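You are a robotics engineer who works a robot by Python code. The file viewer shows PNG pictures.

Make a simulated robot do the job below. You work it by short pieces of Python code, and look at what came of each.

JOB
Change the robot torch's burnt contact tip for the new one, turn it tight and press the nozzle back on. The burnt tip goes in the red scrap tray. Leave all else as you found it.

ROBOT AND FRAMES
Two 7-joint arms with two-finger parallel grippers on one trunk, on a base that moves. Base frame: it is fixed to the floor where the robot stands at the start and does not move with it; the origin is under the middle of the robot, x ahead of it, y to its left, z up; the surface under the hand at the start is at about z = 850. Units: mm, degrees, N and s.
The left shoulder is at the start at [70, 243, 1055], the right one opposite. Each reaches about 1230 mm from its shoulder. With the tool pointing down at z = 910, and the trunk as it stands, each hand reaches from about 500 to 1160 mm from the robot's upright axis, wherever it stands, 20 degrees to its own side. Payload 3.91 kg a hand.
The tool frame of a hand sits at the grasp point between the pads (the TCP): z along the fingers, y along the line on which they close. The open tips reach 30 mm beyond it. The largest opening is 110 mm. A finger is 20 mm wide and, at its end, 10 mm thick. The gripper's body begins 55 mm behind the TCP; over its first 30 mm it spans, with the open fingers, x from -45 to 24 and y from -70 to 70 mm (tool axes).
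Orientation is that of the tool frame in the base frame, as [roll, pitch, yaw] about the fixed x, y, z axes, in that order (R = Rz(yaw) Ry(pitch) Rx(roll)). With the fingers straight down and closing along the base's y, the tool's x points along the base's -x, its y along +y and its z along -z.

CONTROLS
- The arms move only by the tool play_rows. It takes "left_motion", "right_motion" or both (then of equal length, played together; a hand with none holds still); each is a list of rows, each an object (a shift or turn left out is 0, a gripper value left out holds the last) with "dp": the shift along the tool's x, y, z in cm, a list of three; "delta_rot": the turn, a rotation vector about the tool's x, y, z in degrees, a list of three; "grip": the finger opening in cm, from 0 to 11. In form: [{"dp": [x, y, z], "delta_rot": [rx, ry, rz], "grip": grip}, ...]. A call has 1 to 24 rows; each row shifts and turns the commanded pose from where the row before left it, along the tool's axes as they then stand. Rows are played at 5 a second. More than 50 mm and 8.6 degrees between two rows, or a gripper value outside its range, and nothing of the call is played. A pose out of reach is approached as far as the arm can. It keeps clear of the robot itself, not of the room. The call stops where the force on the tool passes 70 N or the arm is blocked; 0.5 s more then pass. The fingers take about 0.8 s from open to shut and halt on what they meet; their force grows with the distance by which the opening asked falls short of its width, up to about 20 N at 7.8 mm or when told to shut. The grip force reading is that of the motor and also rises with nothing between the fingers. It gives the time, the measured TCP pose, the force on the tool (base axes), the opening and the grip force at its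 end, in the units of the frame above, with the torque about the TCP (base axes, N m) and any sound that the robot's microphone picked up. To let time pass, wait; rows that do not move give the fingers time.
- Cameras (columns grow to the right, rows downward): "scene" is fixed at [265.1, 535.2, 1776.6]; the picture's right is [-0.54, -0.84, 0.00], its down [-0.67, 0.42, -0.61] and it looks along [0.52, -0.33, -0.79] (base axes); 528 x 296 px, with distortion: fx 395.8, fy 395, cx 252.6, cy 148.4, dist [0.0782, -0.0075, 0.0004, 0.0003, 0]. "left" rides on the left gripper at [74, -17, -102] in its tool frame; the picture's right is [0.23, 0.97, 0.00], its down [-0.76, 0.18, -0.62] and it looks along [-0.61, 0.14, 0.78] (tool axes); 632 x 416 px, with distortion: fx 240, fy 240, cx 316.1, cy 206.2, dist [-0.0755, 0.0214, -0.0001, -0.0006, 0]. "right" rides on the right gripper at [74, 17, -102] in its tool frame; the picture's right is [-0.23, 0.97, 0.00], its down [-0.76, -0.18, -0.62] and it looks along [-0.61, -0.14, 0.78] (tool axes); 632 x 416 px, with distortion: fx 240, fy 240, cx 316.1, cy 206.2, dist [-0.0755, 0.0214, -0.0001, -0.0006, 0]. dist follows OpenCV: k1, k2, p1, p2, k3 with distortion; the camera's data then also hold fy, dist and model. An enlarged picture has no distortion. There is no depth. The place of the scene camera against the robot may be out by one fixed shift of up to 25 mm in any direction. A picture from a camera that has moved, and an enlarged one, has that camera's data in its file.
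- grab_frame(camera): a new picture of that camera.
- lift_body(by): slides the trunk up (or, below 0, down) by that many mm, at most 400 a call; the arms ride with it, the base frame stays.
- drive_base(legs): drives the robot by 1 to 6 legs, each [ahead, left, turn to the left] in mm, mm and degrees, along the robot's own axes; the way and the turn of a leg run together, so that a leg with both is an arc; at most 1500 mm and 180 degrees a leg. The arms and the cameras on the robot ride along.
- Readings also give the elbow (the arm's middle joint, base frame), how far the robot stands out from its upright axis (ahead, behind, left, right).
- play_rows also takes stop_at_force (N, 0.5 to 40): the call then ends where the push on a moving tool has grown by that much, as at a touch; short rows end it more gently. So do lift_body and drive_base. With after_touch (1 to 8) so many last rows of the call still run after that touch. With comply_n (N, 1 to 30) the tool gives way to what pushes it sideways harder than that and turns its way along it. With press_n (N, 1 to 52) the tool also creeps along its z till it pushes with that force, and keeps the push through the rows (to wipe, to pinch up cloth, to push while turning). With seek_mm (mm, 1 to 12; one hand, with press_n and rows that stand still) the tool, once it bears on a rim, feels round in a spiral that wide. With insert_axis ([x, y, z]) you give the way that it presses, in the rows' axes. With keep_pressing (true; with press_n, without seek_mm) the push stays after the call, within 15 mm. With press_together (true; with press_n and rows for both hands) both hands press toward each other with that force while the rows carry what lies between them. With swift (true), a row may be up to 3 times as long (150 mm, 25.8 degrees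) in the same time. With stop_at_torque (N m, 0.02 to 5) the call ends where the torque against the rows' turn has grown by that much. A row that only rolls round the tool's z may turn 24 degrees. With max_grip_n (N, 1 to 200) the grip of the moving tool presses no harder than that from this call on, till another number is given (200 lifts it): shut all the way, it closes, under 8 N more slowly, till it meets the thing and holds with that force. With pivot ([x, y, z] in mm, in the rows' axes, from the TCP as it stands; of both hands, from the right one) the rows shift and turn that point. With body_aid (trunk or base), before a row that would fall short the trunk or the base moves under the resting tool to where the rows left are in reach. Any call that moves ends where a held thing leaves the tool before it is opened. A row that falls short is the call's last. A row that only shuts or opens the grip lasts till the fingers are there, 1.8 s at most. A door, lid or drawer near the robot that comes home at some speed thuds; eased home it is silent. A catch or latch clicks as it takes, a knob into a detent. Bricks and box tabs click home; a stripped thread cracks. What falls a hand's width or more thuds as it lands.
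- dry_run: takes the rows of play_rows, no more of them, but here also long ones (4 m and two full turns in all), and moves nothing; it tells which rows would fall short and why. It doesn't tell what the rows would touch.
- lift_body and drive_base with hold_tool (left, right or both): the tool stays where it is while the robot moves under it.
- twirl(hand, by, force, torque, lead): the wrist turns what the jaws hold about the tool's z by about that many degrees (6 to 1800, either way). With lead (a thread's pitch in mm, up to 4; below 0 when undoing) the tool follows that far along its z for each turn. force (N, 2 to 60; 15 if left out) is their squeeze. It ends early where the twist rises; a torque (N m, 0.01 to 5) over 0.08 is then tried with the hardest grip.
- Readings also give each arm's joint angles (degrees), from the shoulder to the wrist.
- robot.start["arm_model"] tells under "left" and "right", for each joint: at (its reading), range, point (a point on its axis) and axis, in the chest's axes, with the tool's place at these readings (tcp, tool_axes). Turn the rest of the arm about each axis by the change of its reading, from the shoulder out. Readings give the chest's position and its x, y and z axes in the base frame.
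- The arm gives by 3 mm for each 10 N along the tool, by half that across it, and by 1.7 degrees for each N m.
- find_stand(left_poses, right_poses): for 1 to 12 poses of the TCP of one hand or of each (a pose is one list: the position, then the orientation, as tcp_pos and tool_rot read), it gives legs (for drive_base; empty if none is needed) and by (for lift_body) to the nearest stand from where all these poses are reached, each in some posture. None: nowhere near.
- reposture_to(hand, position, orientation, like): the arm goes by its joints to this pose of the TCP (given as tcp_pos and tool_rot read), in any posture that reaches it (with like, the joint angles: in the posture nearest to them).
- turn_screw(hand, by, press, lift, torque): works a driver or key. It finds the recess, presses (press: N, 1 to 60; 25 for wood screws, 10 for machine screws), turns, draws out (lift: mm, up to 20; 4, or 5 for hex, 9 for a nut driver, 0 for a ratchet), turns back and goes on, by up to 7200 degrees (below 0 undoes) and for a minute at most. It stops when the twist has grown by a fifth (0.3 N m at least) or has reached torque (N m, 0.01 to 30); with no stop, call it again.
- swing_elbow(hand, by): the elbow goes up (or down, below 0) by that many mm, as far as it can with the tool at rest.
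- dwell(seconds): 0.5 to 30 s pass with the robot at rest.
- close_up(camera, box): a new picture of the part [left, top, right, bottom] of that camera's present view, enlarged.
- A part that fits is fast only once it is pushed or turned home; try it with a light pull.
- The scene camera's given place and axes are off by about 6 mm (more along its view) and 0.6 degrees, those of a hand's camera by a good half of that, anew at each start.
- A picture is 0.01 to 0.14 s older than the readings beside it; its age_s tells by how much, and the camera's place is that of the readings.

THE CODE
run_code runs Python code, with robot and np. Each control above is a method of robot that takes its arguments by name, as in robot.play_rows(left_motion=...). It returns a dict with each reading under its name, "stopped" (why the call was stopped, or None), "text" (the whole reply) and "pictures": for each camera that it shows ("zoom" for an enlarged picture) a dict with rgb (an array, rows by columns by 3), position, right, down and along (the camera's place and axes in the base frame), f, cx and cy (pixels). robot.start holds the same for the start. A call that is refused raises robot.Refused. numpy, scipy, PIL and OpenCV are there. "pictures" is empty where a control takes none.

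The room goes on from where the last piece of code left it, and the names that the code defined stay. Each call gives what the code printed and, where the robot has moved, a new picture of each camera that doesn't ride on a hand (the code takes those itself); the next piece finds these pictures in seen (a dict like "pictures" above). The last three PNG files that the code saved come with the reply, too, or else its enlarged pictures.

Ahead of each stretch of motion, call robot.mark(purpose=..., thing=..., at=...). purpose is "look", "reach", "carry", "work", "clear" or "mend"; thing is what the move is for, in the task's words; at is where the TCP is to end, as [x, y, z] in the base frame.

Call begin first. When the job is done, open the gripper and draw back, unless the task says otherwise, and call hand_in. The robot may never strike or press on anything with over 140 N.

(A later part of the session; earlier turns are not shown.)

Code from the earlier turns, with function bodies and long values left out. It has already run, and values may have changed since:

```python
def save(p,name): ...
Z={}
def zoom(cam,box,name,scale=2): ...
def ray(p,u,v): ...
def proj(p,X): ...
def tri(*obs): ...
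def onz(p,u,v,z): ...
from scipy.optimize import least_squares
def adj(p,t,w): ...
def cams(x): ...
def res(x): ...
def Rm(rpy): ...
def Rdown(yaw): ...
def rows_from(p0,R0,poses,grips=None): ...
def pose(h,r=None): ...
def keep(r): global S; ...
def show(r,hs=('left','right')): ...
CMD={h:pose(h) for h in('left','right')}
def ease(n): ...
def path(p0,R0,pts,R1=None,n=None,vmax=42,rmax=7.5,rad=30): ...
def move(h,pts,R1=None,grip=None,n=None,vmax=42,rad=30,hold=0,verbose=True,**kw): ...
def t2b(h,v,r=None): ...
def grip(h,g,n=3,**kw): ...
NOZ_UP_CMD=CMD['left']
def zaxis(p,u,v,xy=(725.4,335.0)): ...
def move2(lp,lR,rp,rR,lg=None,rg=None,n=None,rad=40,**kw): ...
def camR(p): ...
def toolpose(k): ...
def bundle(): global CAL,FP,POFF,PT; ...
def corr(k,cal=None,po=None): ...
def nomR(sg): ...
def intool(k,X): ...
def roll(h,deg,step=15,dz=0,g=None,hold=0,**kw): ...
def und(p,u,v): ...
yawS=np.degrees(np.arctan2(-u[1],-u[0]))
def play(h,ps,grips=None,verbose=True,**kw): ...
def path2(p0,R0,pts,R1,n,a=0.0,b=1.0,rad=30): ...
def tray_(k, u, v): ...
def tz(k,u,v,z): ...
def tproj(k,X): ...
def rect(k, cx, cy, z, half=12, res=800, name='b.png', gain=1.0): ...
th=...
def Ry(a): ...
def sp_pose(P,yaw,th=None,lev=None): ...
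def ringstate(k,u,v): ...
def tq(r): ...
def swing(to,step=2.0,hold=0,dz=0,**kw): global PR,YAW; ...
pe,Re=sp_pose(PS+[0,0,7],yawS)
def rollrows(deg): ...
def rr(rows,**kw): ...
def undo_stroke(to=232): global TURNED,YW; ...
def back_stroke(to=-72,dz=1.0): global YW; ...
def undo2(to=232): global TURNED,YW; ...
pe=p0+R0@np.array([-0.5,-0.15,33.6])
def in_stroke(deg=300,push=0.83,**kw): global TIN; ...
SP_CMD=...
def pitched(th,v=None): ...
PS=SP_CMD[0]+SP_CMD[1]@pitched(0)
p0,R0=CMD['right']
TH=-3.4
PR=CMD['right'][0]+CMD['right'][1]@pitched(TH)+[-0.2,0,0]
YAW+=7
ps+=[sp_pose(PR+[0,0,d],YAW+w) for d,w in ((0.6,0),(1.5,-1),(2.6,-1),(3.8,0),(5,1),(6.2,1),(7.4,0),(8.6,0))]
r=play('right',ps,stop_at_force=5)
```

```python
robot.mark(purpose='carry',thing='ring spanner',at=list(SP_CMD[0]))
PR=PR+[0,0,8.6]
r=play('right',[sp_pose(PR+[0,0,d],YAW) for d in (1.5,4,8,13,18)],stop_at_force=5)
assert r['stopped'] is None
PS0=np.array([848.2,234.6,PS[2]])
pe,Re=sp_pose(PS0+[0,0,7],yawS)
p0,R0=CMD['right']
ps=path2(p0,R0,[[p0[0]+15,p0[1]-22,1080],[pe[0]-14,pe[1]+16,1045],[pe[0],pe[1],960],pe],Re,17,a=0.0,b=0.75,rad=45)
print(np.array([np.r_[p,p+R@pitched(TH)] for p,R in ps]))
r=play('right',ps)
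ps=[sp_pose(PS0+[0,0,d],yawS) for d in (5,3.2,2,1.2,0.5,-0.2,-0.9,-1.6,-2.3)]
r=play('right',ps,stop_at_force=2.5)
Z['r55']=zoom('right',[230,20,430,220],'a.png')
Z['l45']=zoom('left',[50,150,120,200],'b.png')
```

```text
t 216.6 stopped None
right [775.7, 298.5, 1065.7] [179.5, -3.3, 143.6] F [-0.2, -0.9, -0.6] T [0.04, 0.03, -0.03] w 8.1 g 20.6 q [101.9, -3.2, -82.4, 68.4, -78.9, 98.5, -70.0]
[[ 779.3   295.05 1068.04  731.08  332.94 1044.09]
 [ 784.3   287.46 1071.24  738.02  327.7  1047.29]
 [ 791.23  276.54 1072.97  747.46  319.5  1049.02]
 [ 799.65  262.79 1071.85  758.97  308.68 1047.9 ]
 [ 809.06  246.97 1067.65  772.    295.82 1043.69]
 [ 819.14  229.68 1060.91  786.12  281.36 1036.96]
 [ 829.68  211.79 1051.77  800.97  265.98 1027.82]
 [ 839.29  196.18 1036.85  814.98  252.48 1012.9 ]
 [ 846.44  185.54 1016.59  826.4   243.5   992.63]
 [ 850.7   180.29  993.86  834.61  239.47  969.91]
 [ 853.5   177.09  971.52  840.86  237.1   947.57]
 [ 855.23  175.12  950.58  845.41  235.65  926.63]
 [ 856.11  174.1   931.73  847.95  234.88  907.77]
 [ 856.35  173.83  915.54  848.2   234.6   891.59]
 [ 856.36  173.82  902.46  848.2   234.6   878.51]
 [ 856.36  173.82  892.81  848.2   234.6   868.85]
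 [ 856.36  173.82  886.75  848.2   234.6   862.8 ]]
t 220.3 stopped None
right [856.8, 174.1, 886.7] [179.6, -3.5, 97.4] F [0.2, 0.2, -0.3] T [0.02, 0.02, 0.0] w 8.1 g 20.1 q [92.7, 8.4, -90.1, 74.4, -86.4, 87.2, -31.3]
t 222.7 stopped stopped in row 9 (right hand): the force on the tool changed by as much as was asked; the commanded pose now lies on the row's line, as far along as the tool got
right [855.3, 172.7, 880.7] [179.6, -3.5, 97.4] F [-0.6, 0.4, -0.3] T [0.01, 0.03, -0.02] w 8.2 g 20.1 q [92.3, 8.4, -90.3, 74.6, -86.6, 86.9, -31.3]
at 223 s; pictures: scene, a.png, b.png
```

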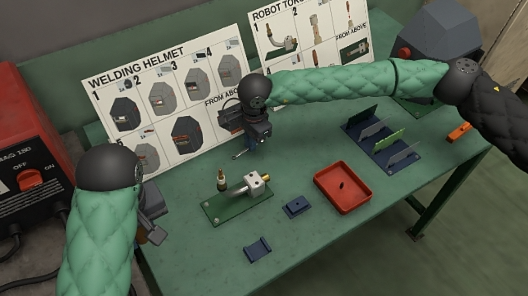

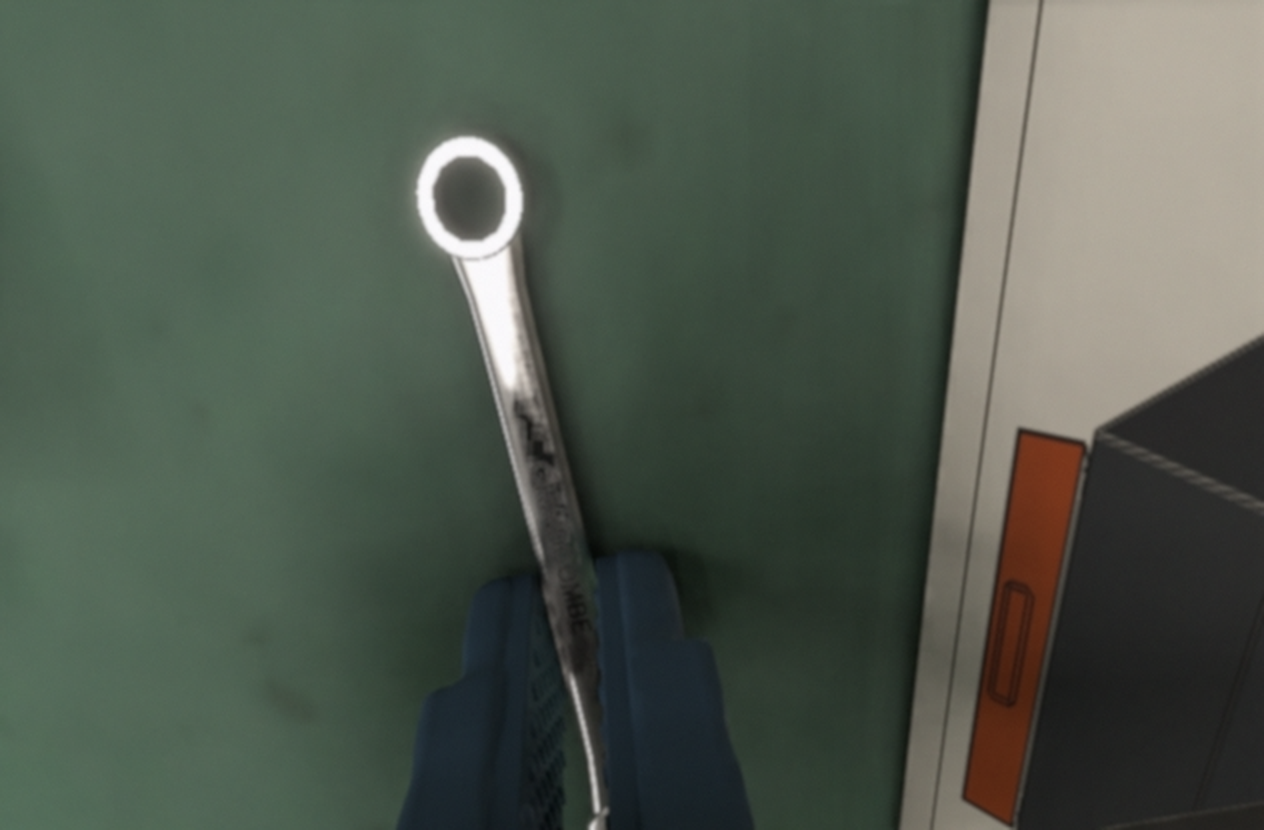

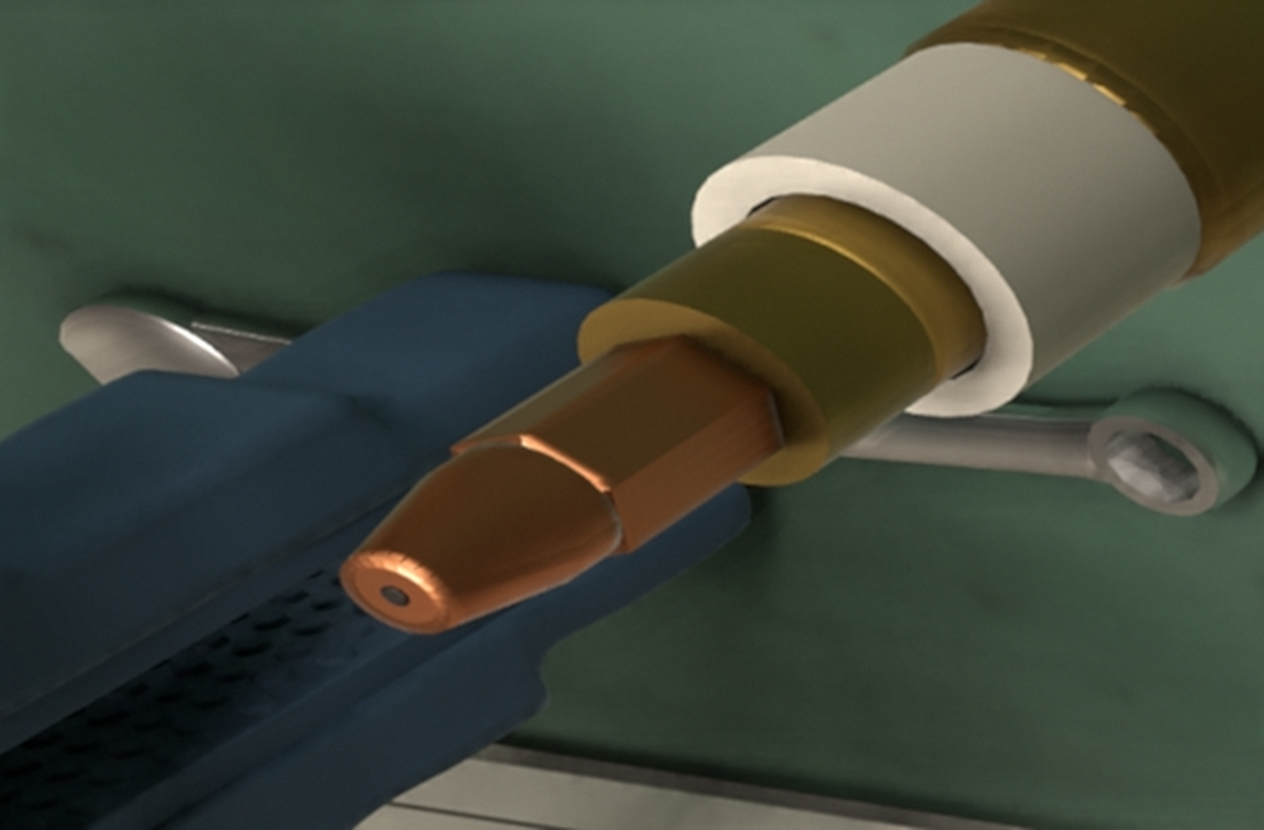

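```python
robot.mark(purpose='clear',thing='ring spanner',at=[650,95,1110])
r=rr([{'grip':2.0}])
CMD['right']=(np.array([856.3,173.6,880.0]),Rm([179.7,-3.4,97.4]))
print(NOZ_UP_CMD[0],CMD['left'][0])
robot.mark(purpose='carry',thing='nozzle',at=[725.3,335.4,985])
p0,R0=CMD['right']; n=17
b=path2(p0,R0,[[p0[0],p0[1],960],[790,145,1070],[650,95,1110]],Rdown(180),n,a=0.15,b=1.0,rad=45)
pl=CMD['left'][0]; tgt=np.array([NOZ_UP_CMD[0][0],NOZ_UP_CMD[0][1],1066.0])
a=[CMD['left']]*4+path(*CMD['left'],[[tgt[0]-4,tgt[1]+10,1095],tgt],None,n=n-4,rad=25)
print(np.array([np.r_[x[0],y[0]] for x,y in zip(a,b)]))
r=keep(robot.play_rows(left_motion=rows_from(*CMD['left'],a),right_motion=rows_from(*CMD['right'],b,[2.0]*3+[5.0]*(n-3)))); show(r)
CMD['left']=a[-1]; CMD['right']=b[-1]
Z['l46']=zoom('left',[256,80,376,200],'a.png')
p=robot.grab_frame(camera='right')['pictures']['right']; save(p,'b.png')
Z['s9']=zoom('scene',[195,155,283,228],'c.png')
```

```text
t 223.4 stopped None
right [855.0, 172.7, 880.2] [179.6, -3.6, 97.5] F [0.8, -0.4, -0.4] T [-0.03, 0.01, -0.04] w 20.4 g 0.1 q [92.3, 8.4, -90.3, 74.6, -86.6, 86.9, -31.2]
   mean [0.02, -0.34, -0.03]
[ 724.7  335.3 1077. ] [ 635.  545. 1100.]
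[[ 635.    545.   1100.    856.3   173.6   887.57]
 [ 635.    545.   1100.    856.3   173.6   899.65]
 [ 635.    545.   1100.    856.28  173.59  916.01]
 [ 635.    545.   1100.    854.95  173.02  936.2 ]
 [ 637.88  538.28 1099.83  850.28  171.    959.26]
 [ 642.79  526.85 1099.55  841.13  167.06  983.68]
 [ 649.54  511.12 1099.15  827.44  161.15 1007.89]
 [ 657.85  491.74 1098.67  812.46  154.69 1032.72]
 [ 667.35  469.61 1098.11  794.45  147.3  1055.61]
 [ 677.59  445.76 1097.52  771.69  138.61 1072.45]
 [ 688.08  421.32 1096.9   746.69  129.53 1082.37]
 [ 698.31  397.47 1096.31  722.67  120.95 1089.24]
 [ 707.81  375.34 1095.75  701.17  113.27 1095.38]
 [ 716.01  356.19 1093.28  682.75  106.7  1100.64]
 [ 721.38  343.45 1083.55  667.87  101.38 1104.89]
 [ 723.73  337.71 1072.83  656.89   97.46 1108.03]
 [ 724.7   335.3  1066.    650.     95.   1110.  ]]
t 227.3 stopped None
left [726.1, 335.0, 1064.4] [179.9, -0.3, 180.0] F [-0.2, -0.5, -0.7] T [0.0, 0.03, -0.03] w 24.9 g 19.4 q [118.7, 57.1, -103.4, 106.1, 107.4, -96.1, 48.2]
right [650.0, 94.1, 1112.2] [180.0, 0.0, 179.7] F [0.4, 1.2, -0.4] T [0.02, -0.05, 0.01] w 50.4 g 0.0 q [105.5, 20.0, -79.5, 103.0, -72.4, 101.4, -93.7]
at 227 s; pictures: scene, a.png, b.png, c.png
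```

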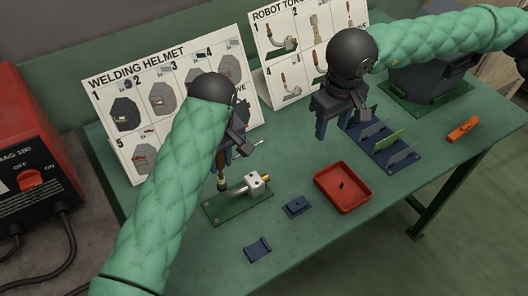

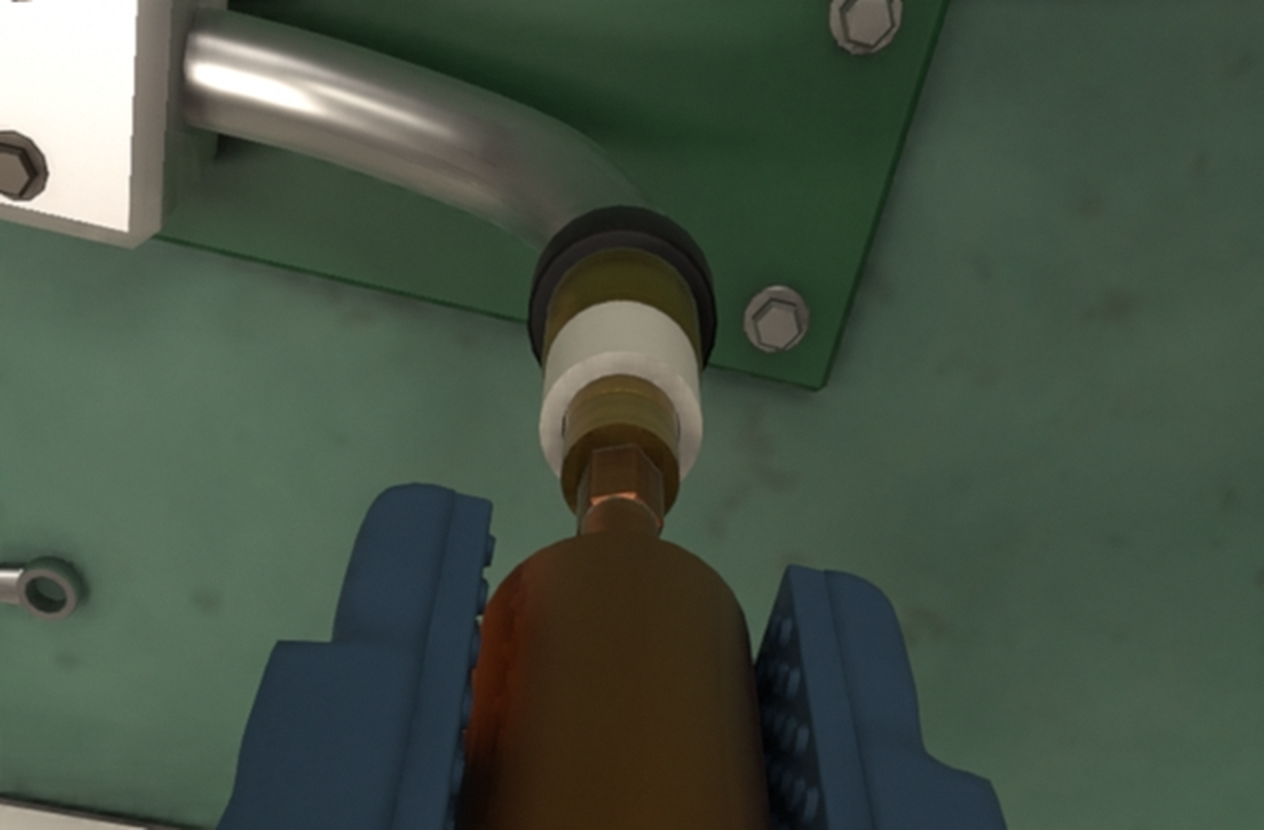

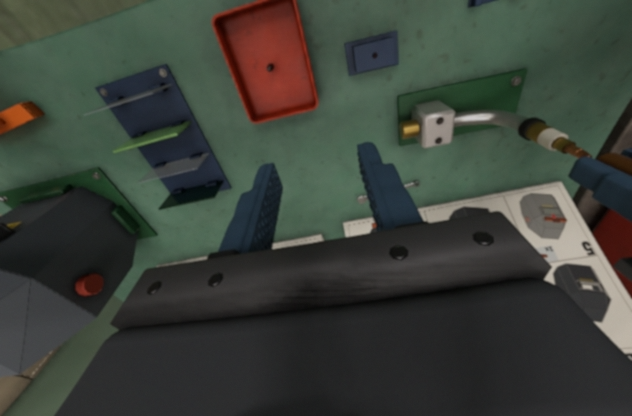

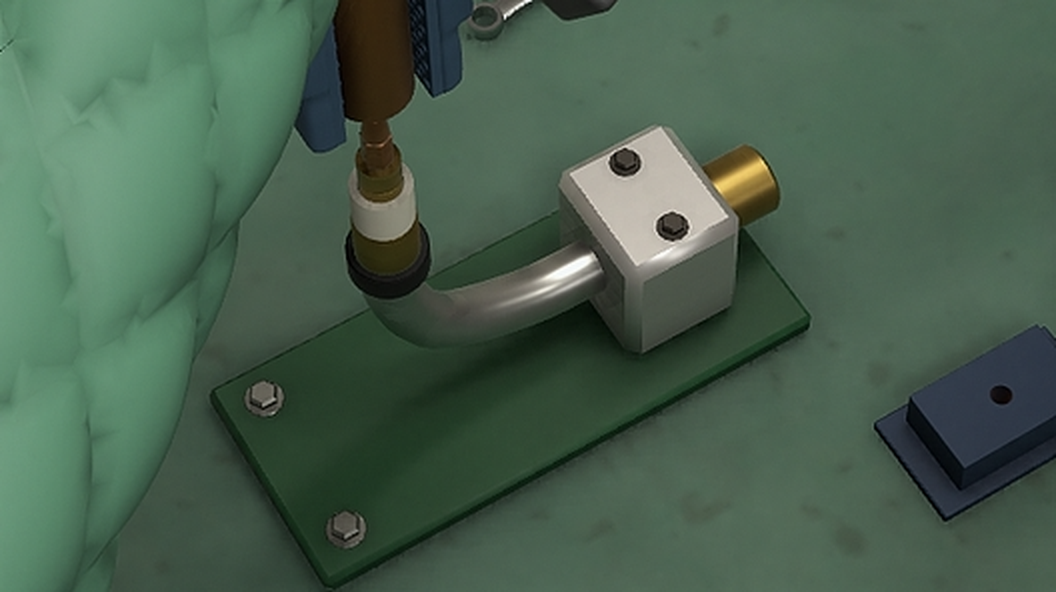

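```python
r=move('left',[[724.7,335.3,1026.5]],n=7,stop_at_force=5)
Z['l47']=zoom('left',[266,110,366,200],'a.png')
Z['r56']=zoom('right',[510,100,620,180],'b.png')
```

```text
t 229.5 stopped None
left [725.7, 335.2, 1026.8] [179.9, -0.2, 180.0] F [-0.2, 0.2, 0.0] T [-0.02, 0.0, 0.01] w 24.9 g 20.2 q [116.8, 57.9, -104.9, 107.9, 105.3, -93.2, 48.6]
at 230 s; pictures: scene, a.png, b.png
```

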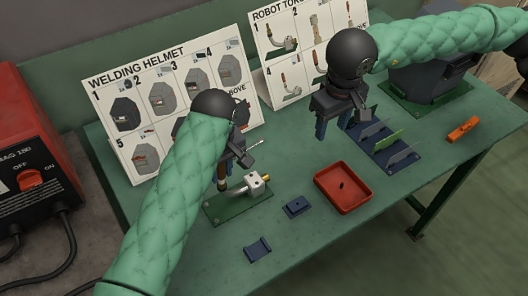

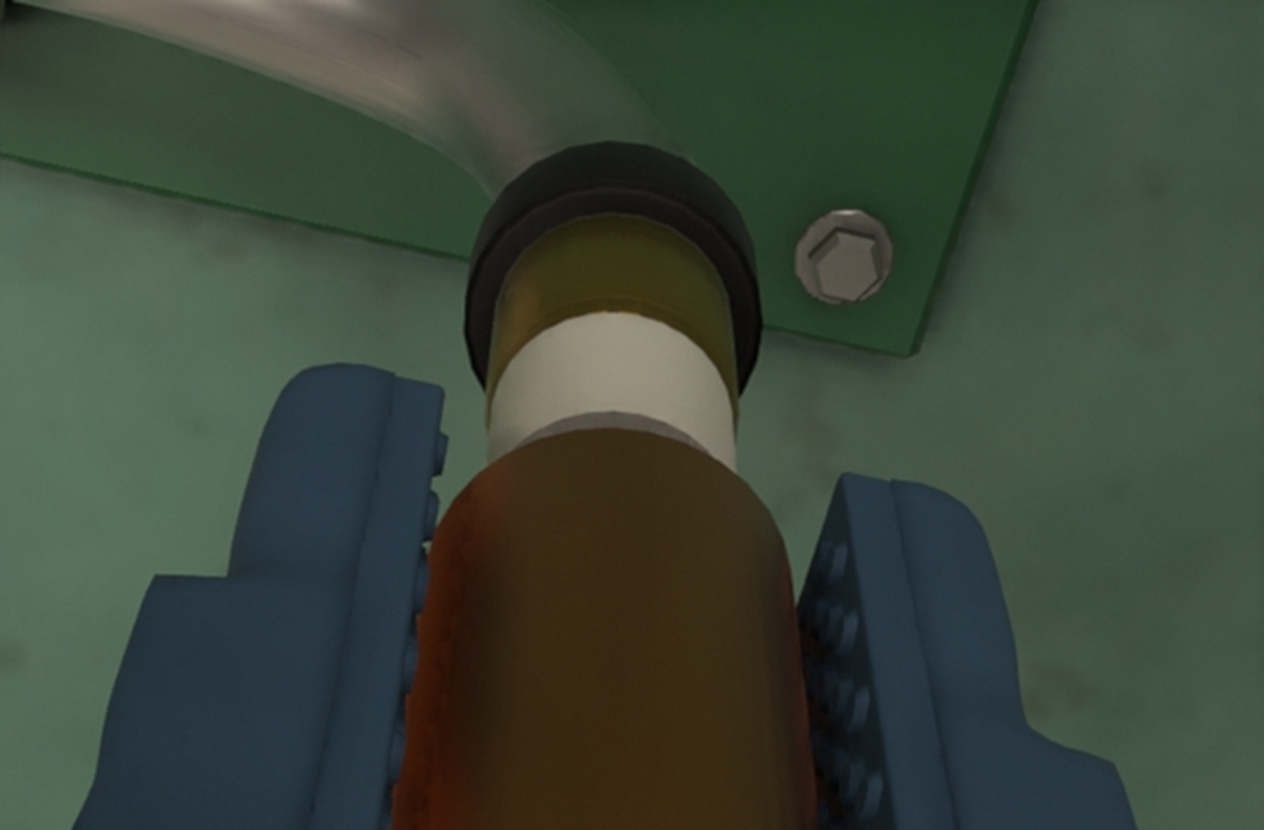

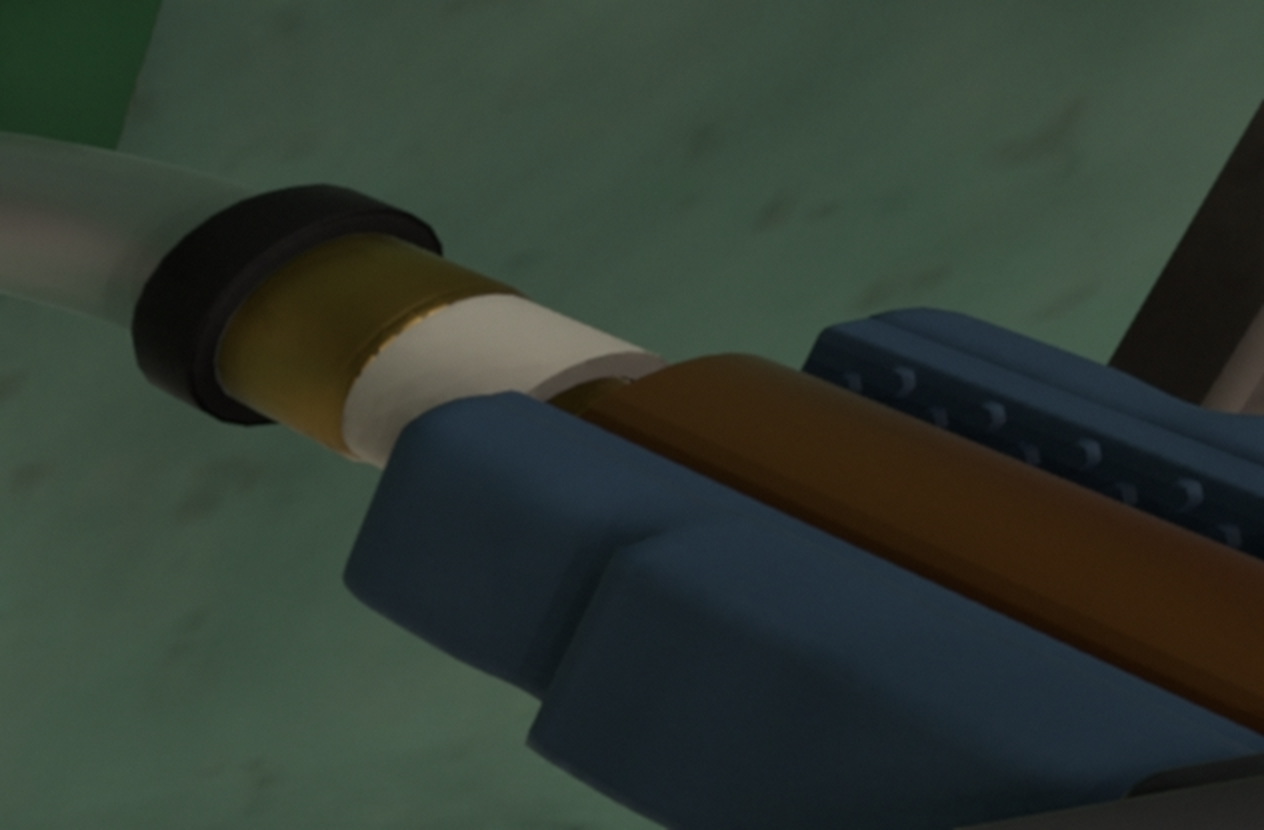

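```python
p0,R0=CMD['left']
ps=[(np.array([724.7,335.3,z]),R0) for z in (1024.5,1022.5,1020.5,1018,1014,1010,1006.5,1004,1002)]
r=play('left',ps,stop_at_force=7)
Z['l48']=zoom('left',[266,110,366,200],'a.png')
if r['stopped'] is None:
    robot.mark(purpose='work',thing='nozzle',at=[724.7,335.3,984])
    ps=[(np.array([724.7,335.3,z]),R0) for z in (1000,997.5,995,992.5,990,987.5,985,983)]
    r=play('left',ps,stop_at_force=25); print([l for l in r['text'].split('\n') if not l.startswith(('left','right','chest','robot','stands','trunk'))])
Z['l49']=zoom('left',[266,110,366,200],'b.png')
Z['r57']=zoom('right',[510,100,620,180],'c.png')
```

```text
t 231.7 stopped None
left [726.8, 335.4, 1001.5] [179.9, -0.2, 180.0] F [-0.8, 0.6, 0.0] T [0.0, -0.01, 0.02] w 24.9 g 20.0 q [115.0, 58.3, -105.2, 108.7, 103.9, -91.8, 48.9]
t 233.5 stopped None
left [725.1, 335.8, 987.8] [179.9, -0.1, 180.0] F [-2.1, 1.4, 11.1] T [0.03, 0.02, -0.04] w 24.9 g 19.6 q [114.5, 58.4, -106.2, 109.0, 103.1, -90.5, 48.8]
['clock: 233.5']
at 234 s; pictures: scene, a.png, b.png, c.png
```

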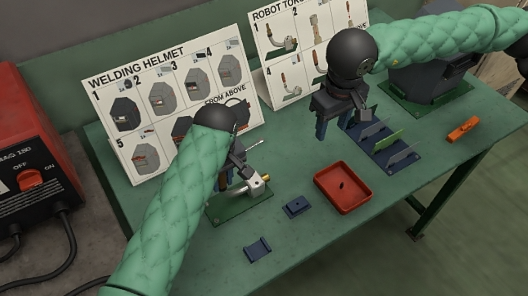

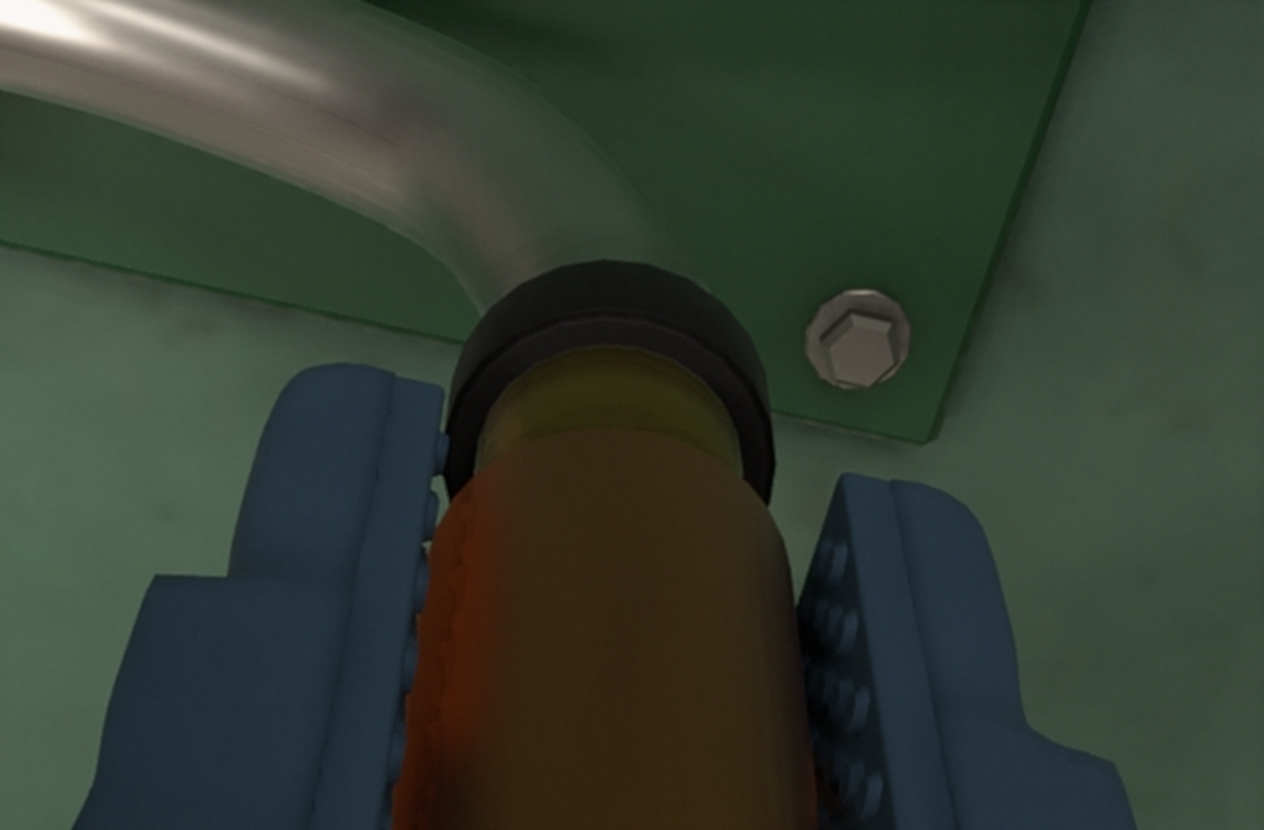

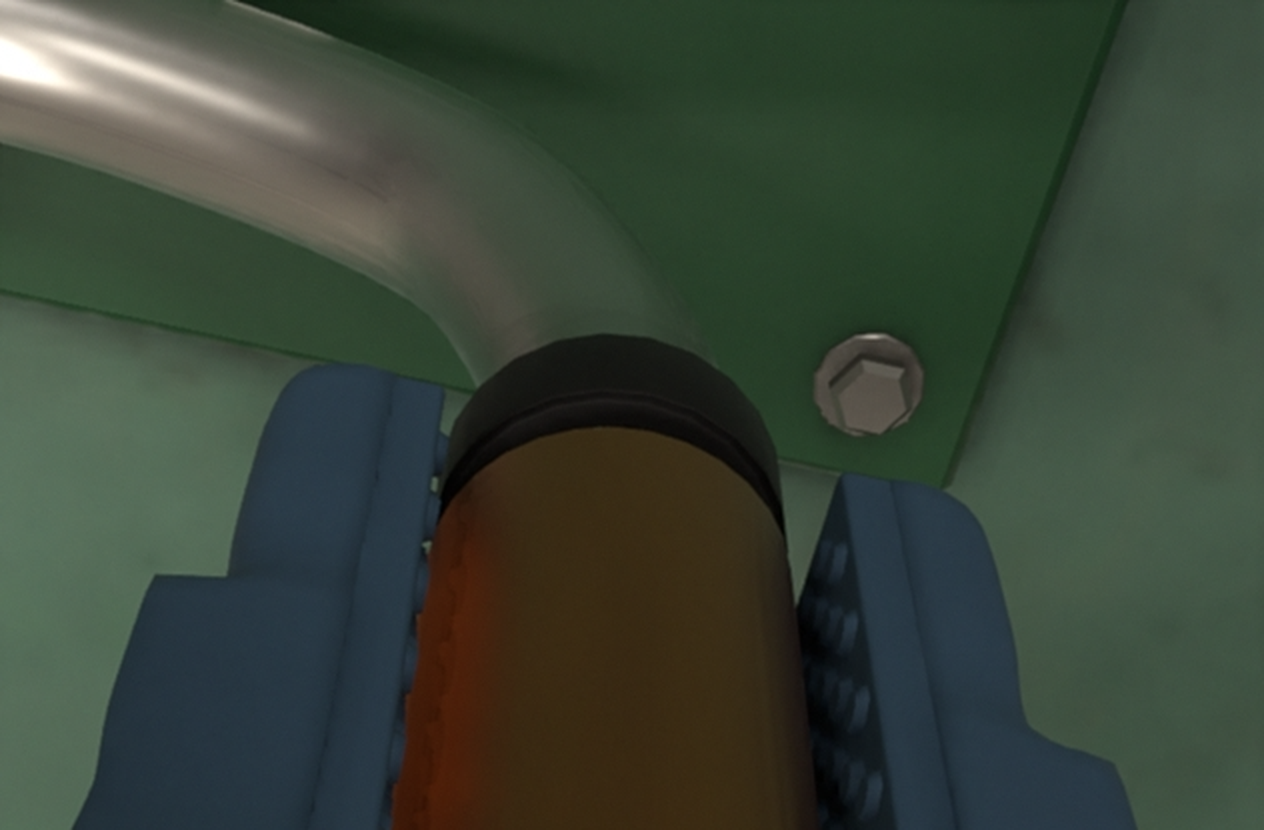

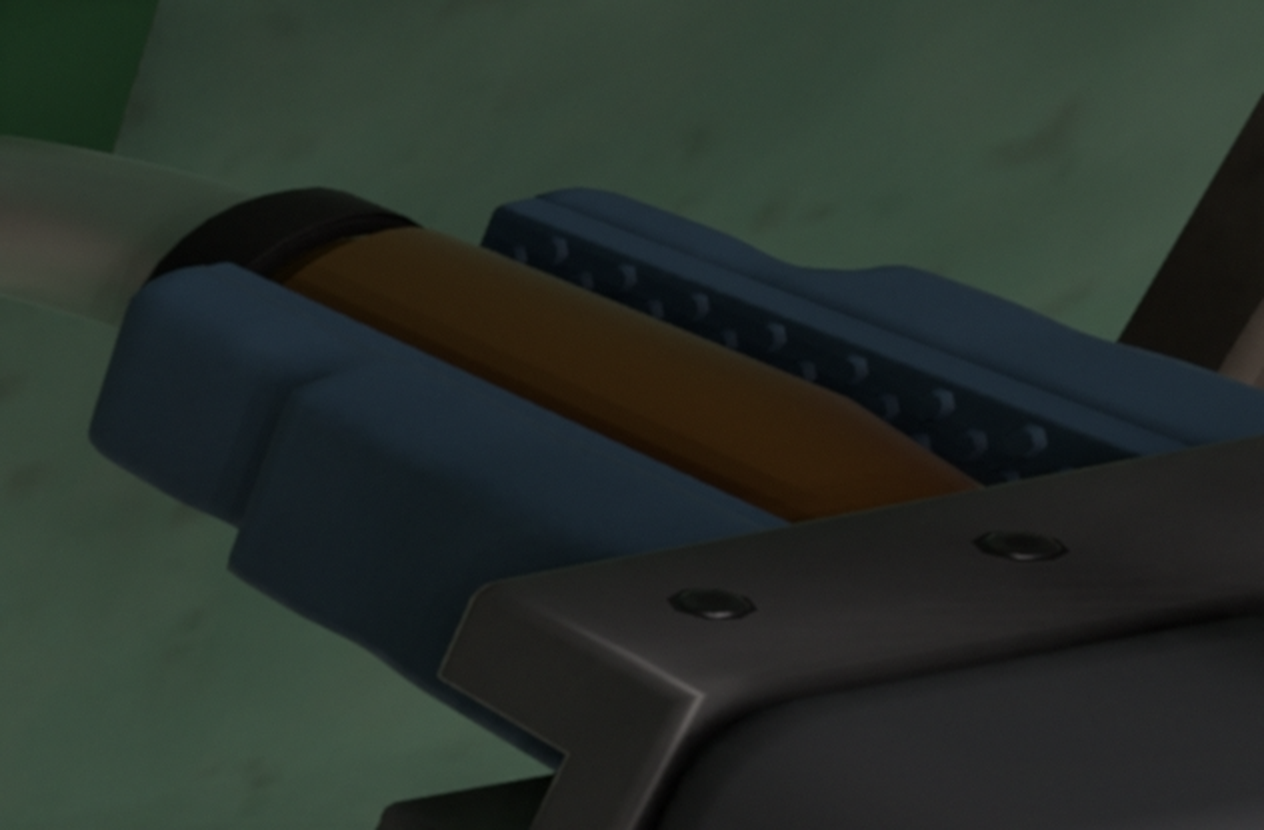

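```python
ps=[(np.array([724.5,335.4,z]),R0) for z in (981.7,980.3,979,977.7,976.4,976.4,976.4)]
r=play('left',ps,stop_at_force=18); print(r.get('left_mean force'),[l for l in r['text'].split('\n') if not l.startswith(('left','right','chest','robot','stands','trunk'))])
Z['l50']=zoom('left',[266,110,366,200],'b.png')
Z['r58']=zoom('right',[510,100,620,180],'c.png')
```

```text
t 235.1 stopped None
left [726.4, 334.7, 983.2] [-180.0, 0.2, -180.0] F [-0.9, 0.4, 14.8] T [0.06, -0.04, 0.02] w 24.9 g 19.9 q [114.0, 58.5, -106.2, 109.2, 102.5, -90.0, 48.9]
[-0.46, 0.28, 14.19] ['clock: 235.1', 'heard: snap']
at 235 s; pictures: scene, b.png, c.png
```

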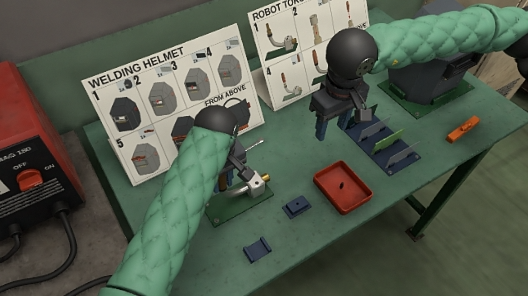

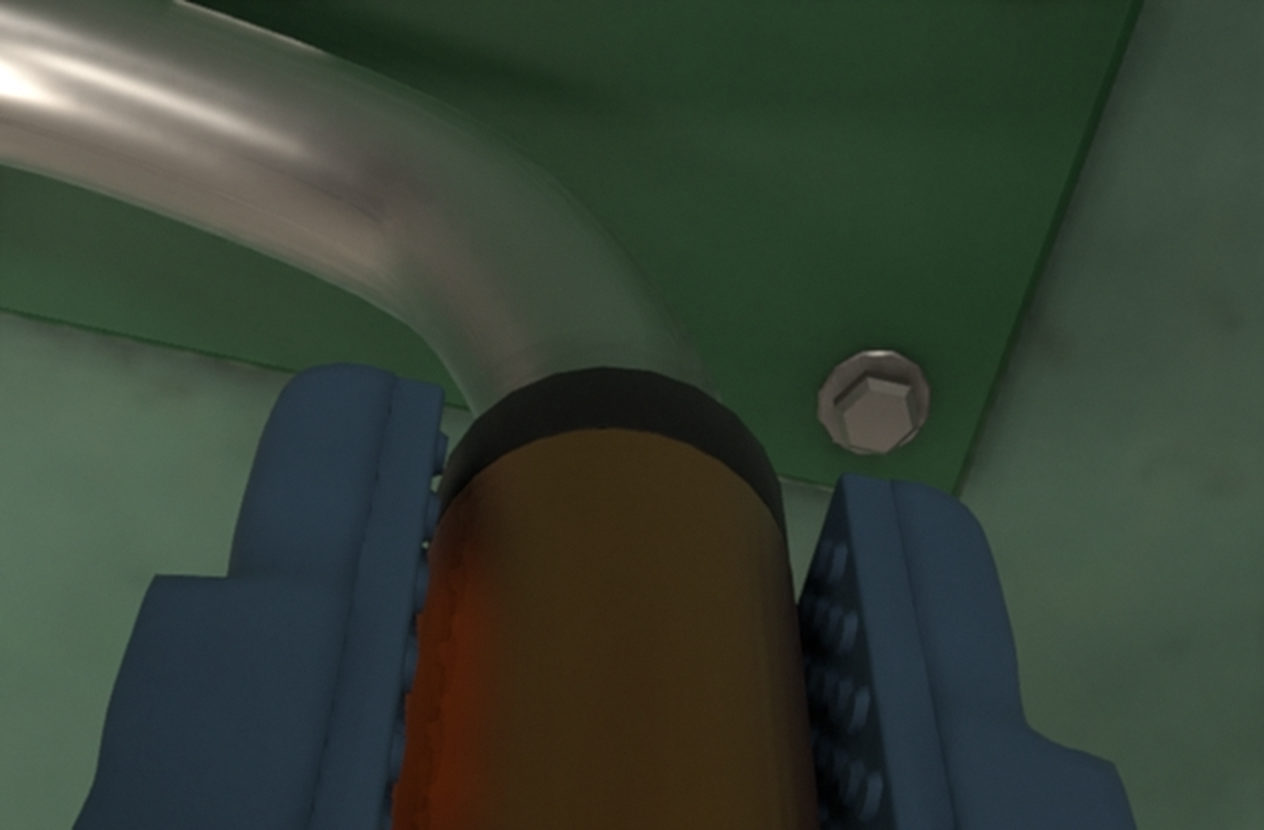

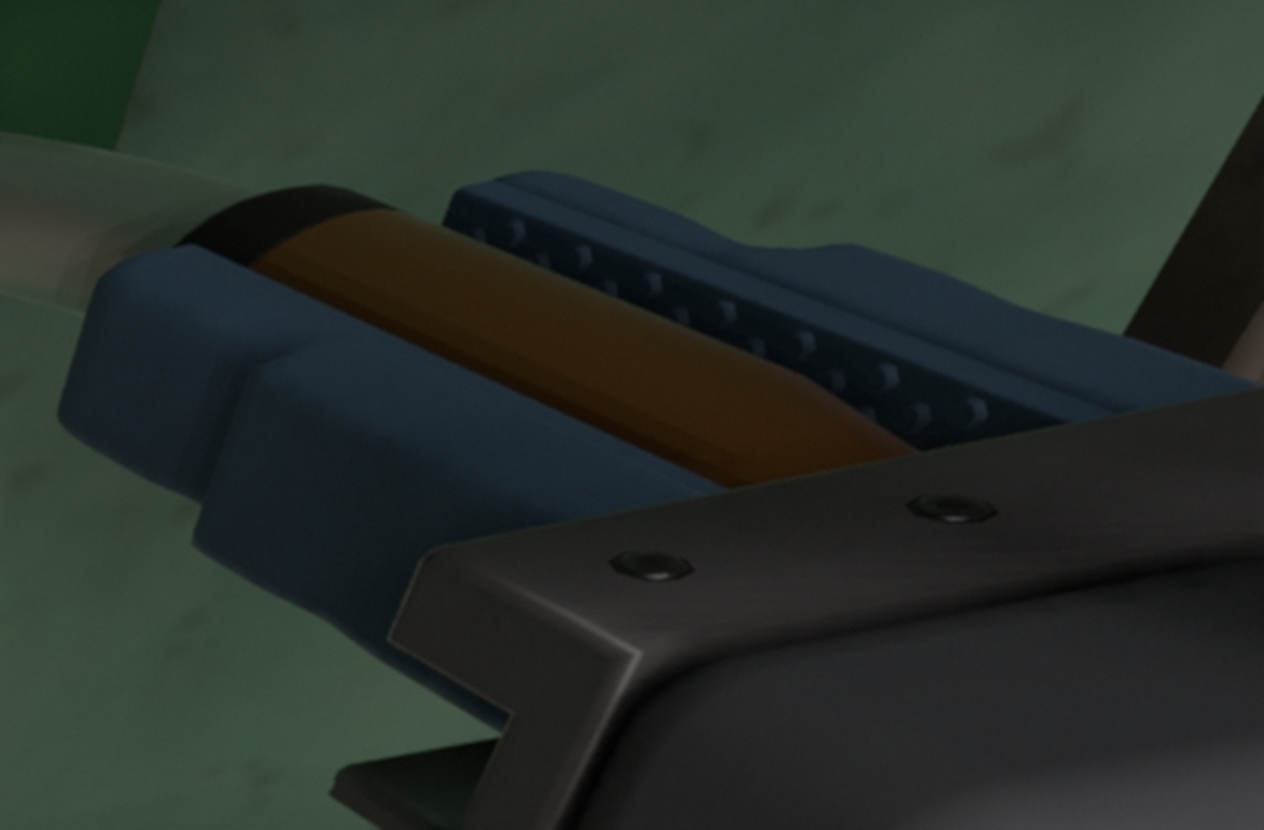

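```python
ps=[(np.array([724.5,335.4,z]),R0) for z in (979,981.5,983.2,983.2,983.2,983.2)]
r=play('left',ps); print(r.get('left_mean force'),[l for l in r['text'].split('\n') if not l.startswith(('left','right','chest','robot','stands','trunk'))])
Z['l51']=zoom('left',[266,110,366,200],'b.png')
```

```text
t 236.4 stopped None
left [726.4, 334.7, 983.3] [-180.0, 0.1, -180.0] F [1.1, -2.8, -0.9] T [-0.04, -0.16, -0.02] w 24.9 g 20.3 q [114.1, 58.6, -106.1, 109.4, 102.6, -90.1, 49.0]
[-0.34, -2.31, -1.27] ['clock: 236.4']
at 236 s; pictures: scene, b.png
```

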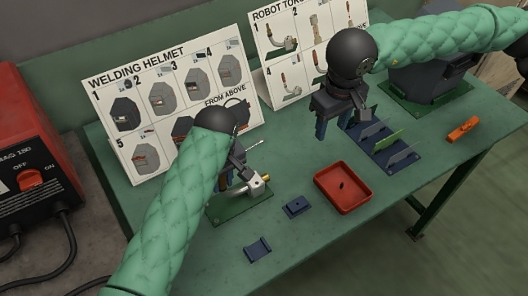

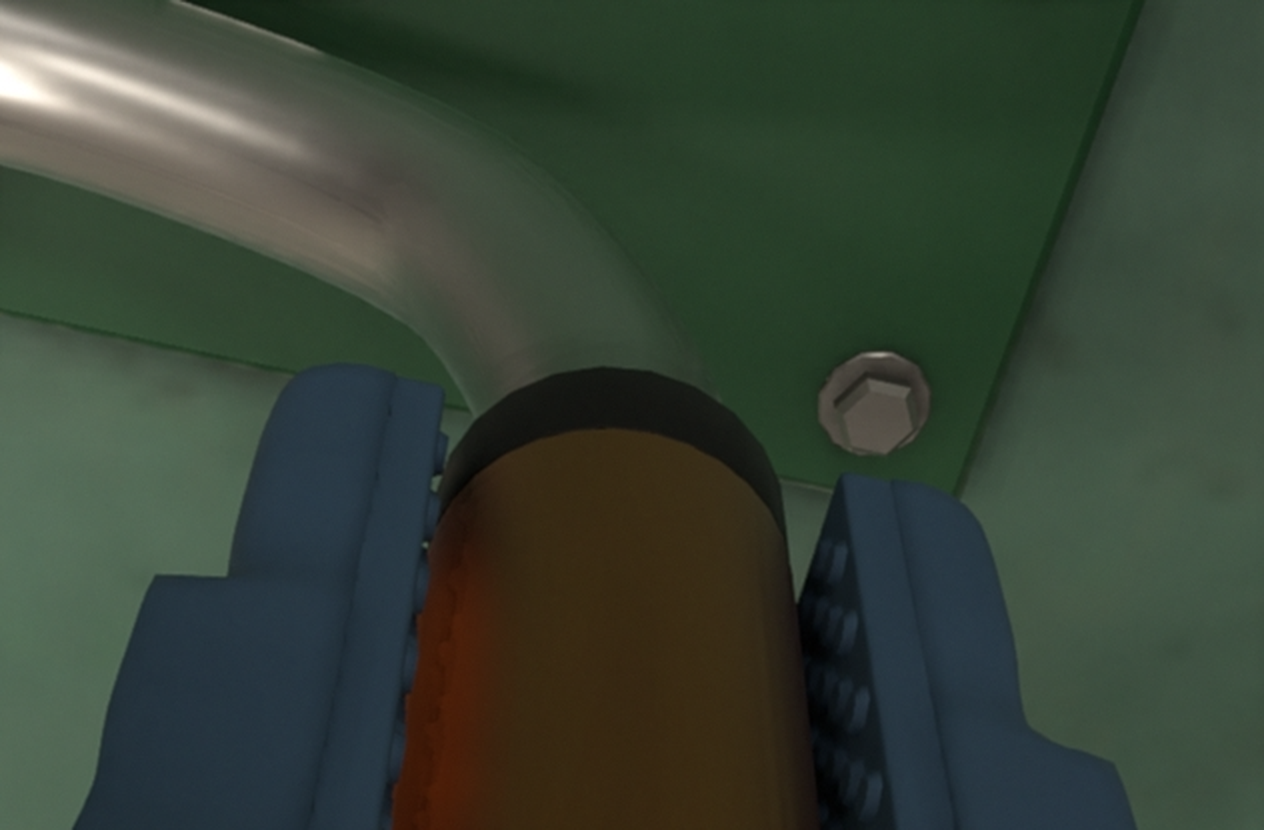

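```python
robot.mark(purpose='clear',thing='nozzle',at=[630,530,1130])
r=grip('left',5.0,1)
r=move('left',[[724.5,335.4,1110],[630,530,1130]],grip=6.0,rad=35)
Z['s10']=zoom('scene',[195,155,283,228],'a.png')
Z['s11']=zoom('scene',[180,120,400,275],'b.png')
Z['r59']=zoom('right',[510,100,620,180],'c.png')
```

```text
t 237.2 stopped None
left [726.0, 335.2, 983.0] [-180.0, 0.1, -180.0] F [0.5, -0.3, -0.6] T [0.0, 0.0, 0.01] w 50.2 g 0.0 q [114.0, 58.6, -106.0, 109.4, 102.6, -90.1, 49.0]
t 240.2 stopped None
left [631.0, 529.9, 1130.3] [-179.9, -0.1, 180.0] F [0.1, -0.2, -0.6] T [-0.02, 0.01, 0.02] w 60.2 g 0.1 q [126.0, 75.1, -100.9, 107.1, 106.0, -109.8, 33.9]
at 240 s; pictures: scene, a.png, b.png, c.png
```

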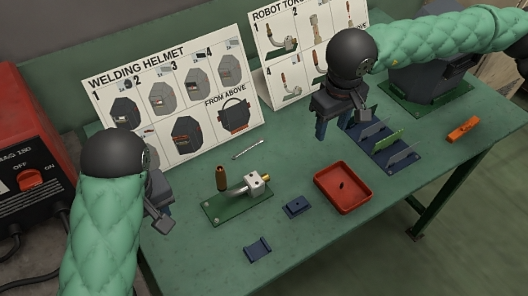

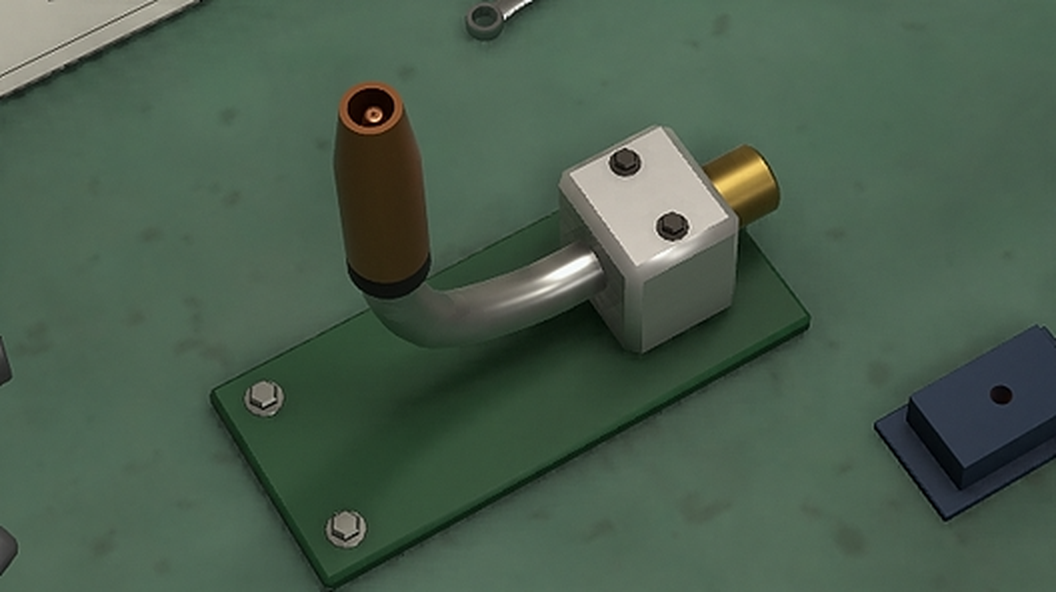

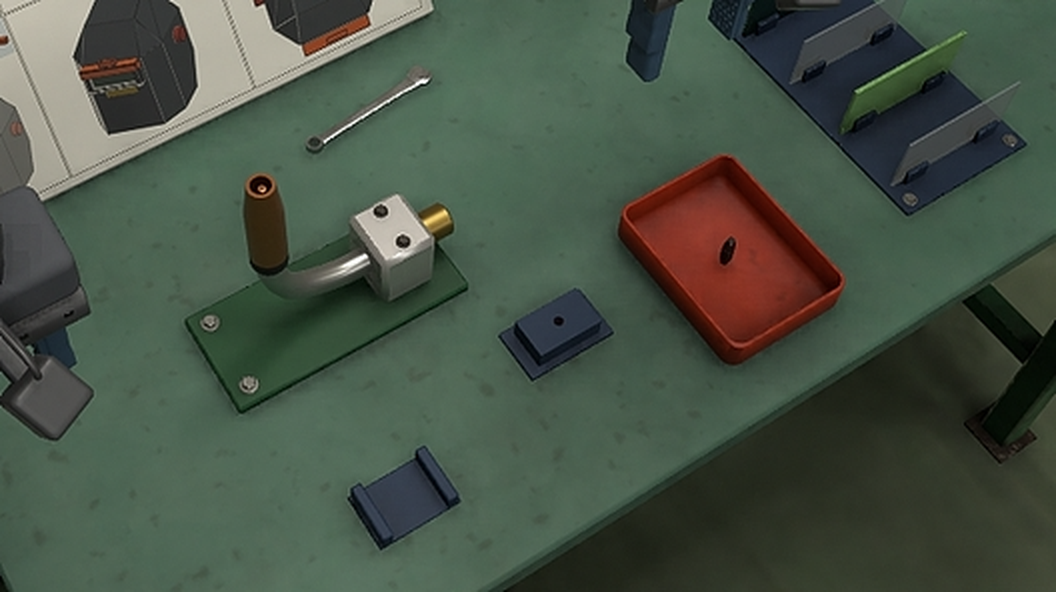

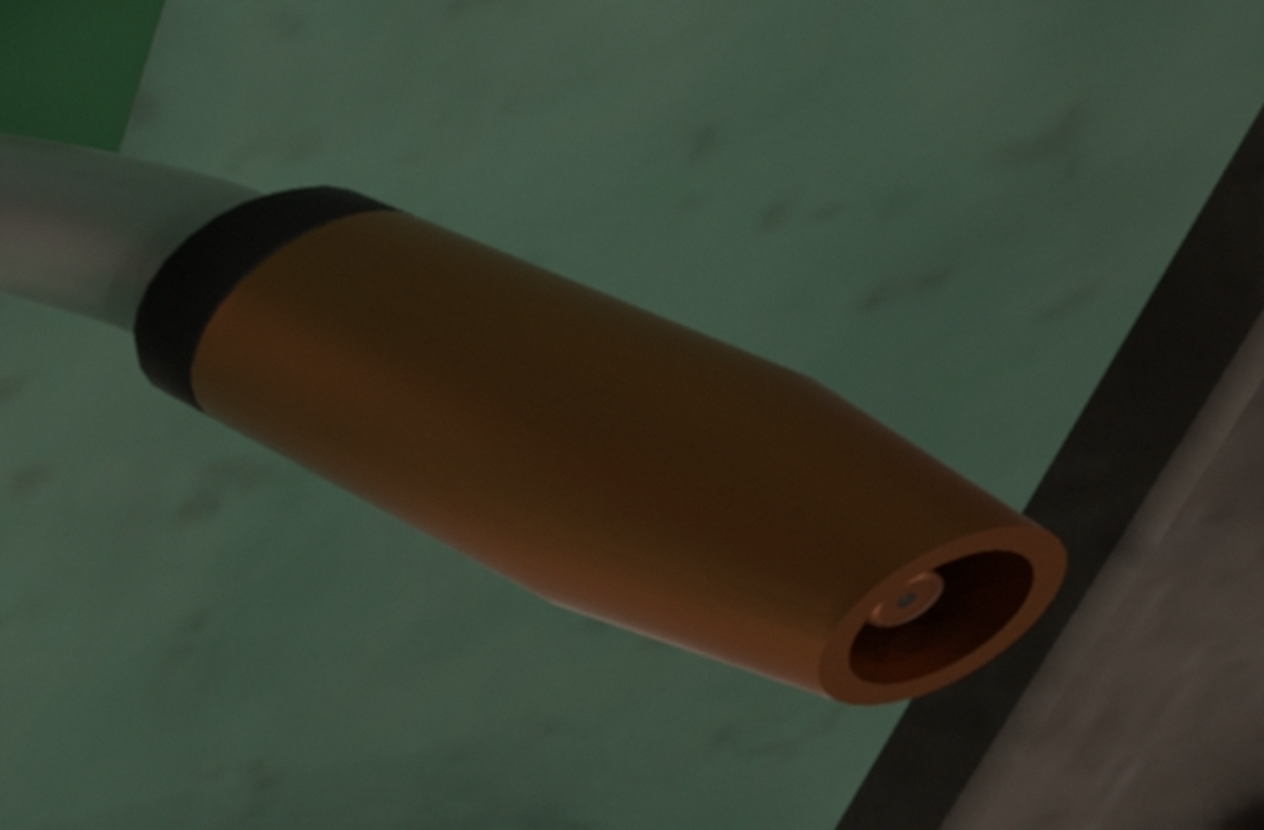

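Request:
hand_in()

```text
Handed in.
```

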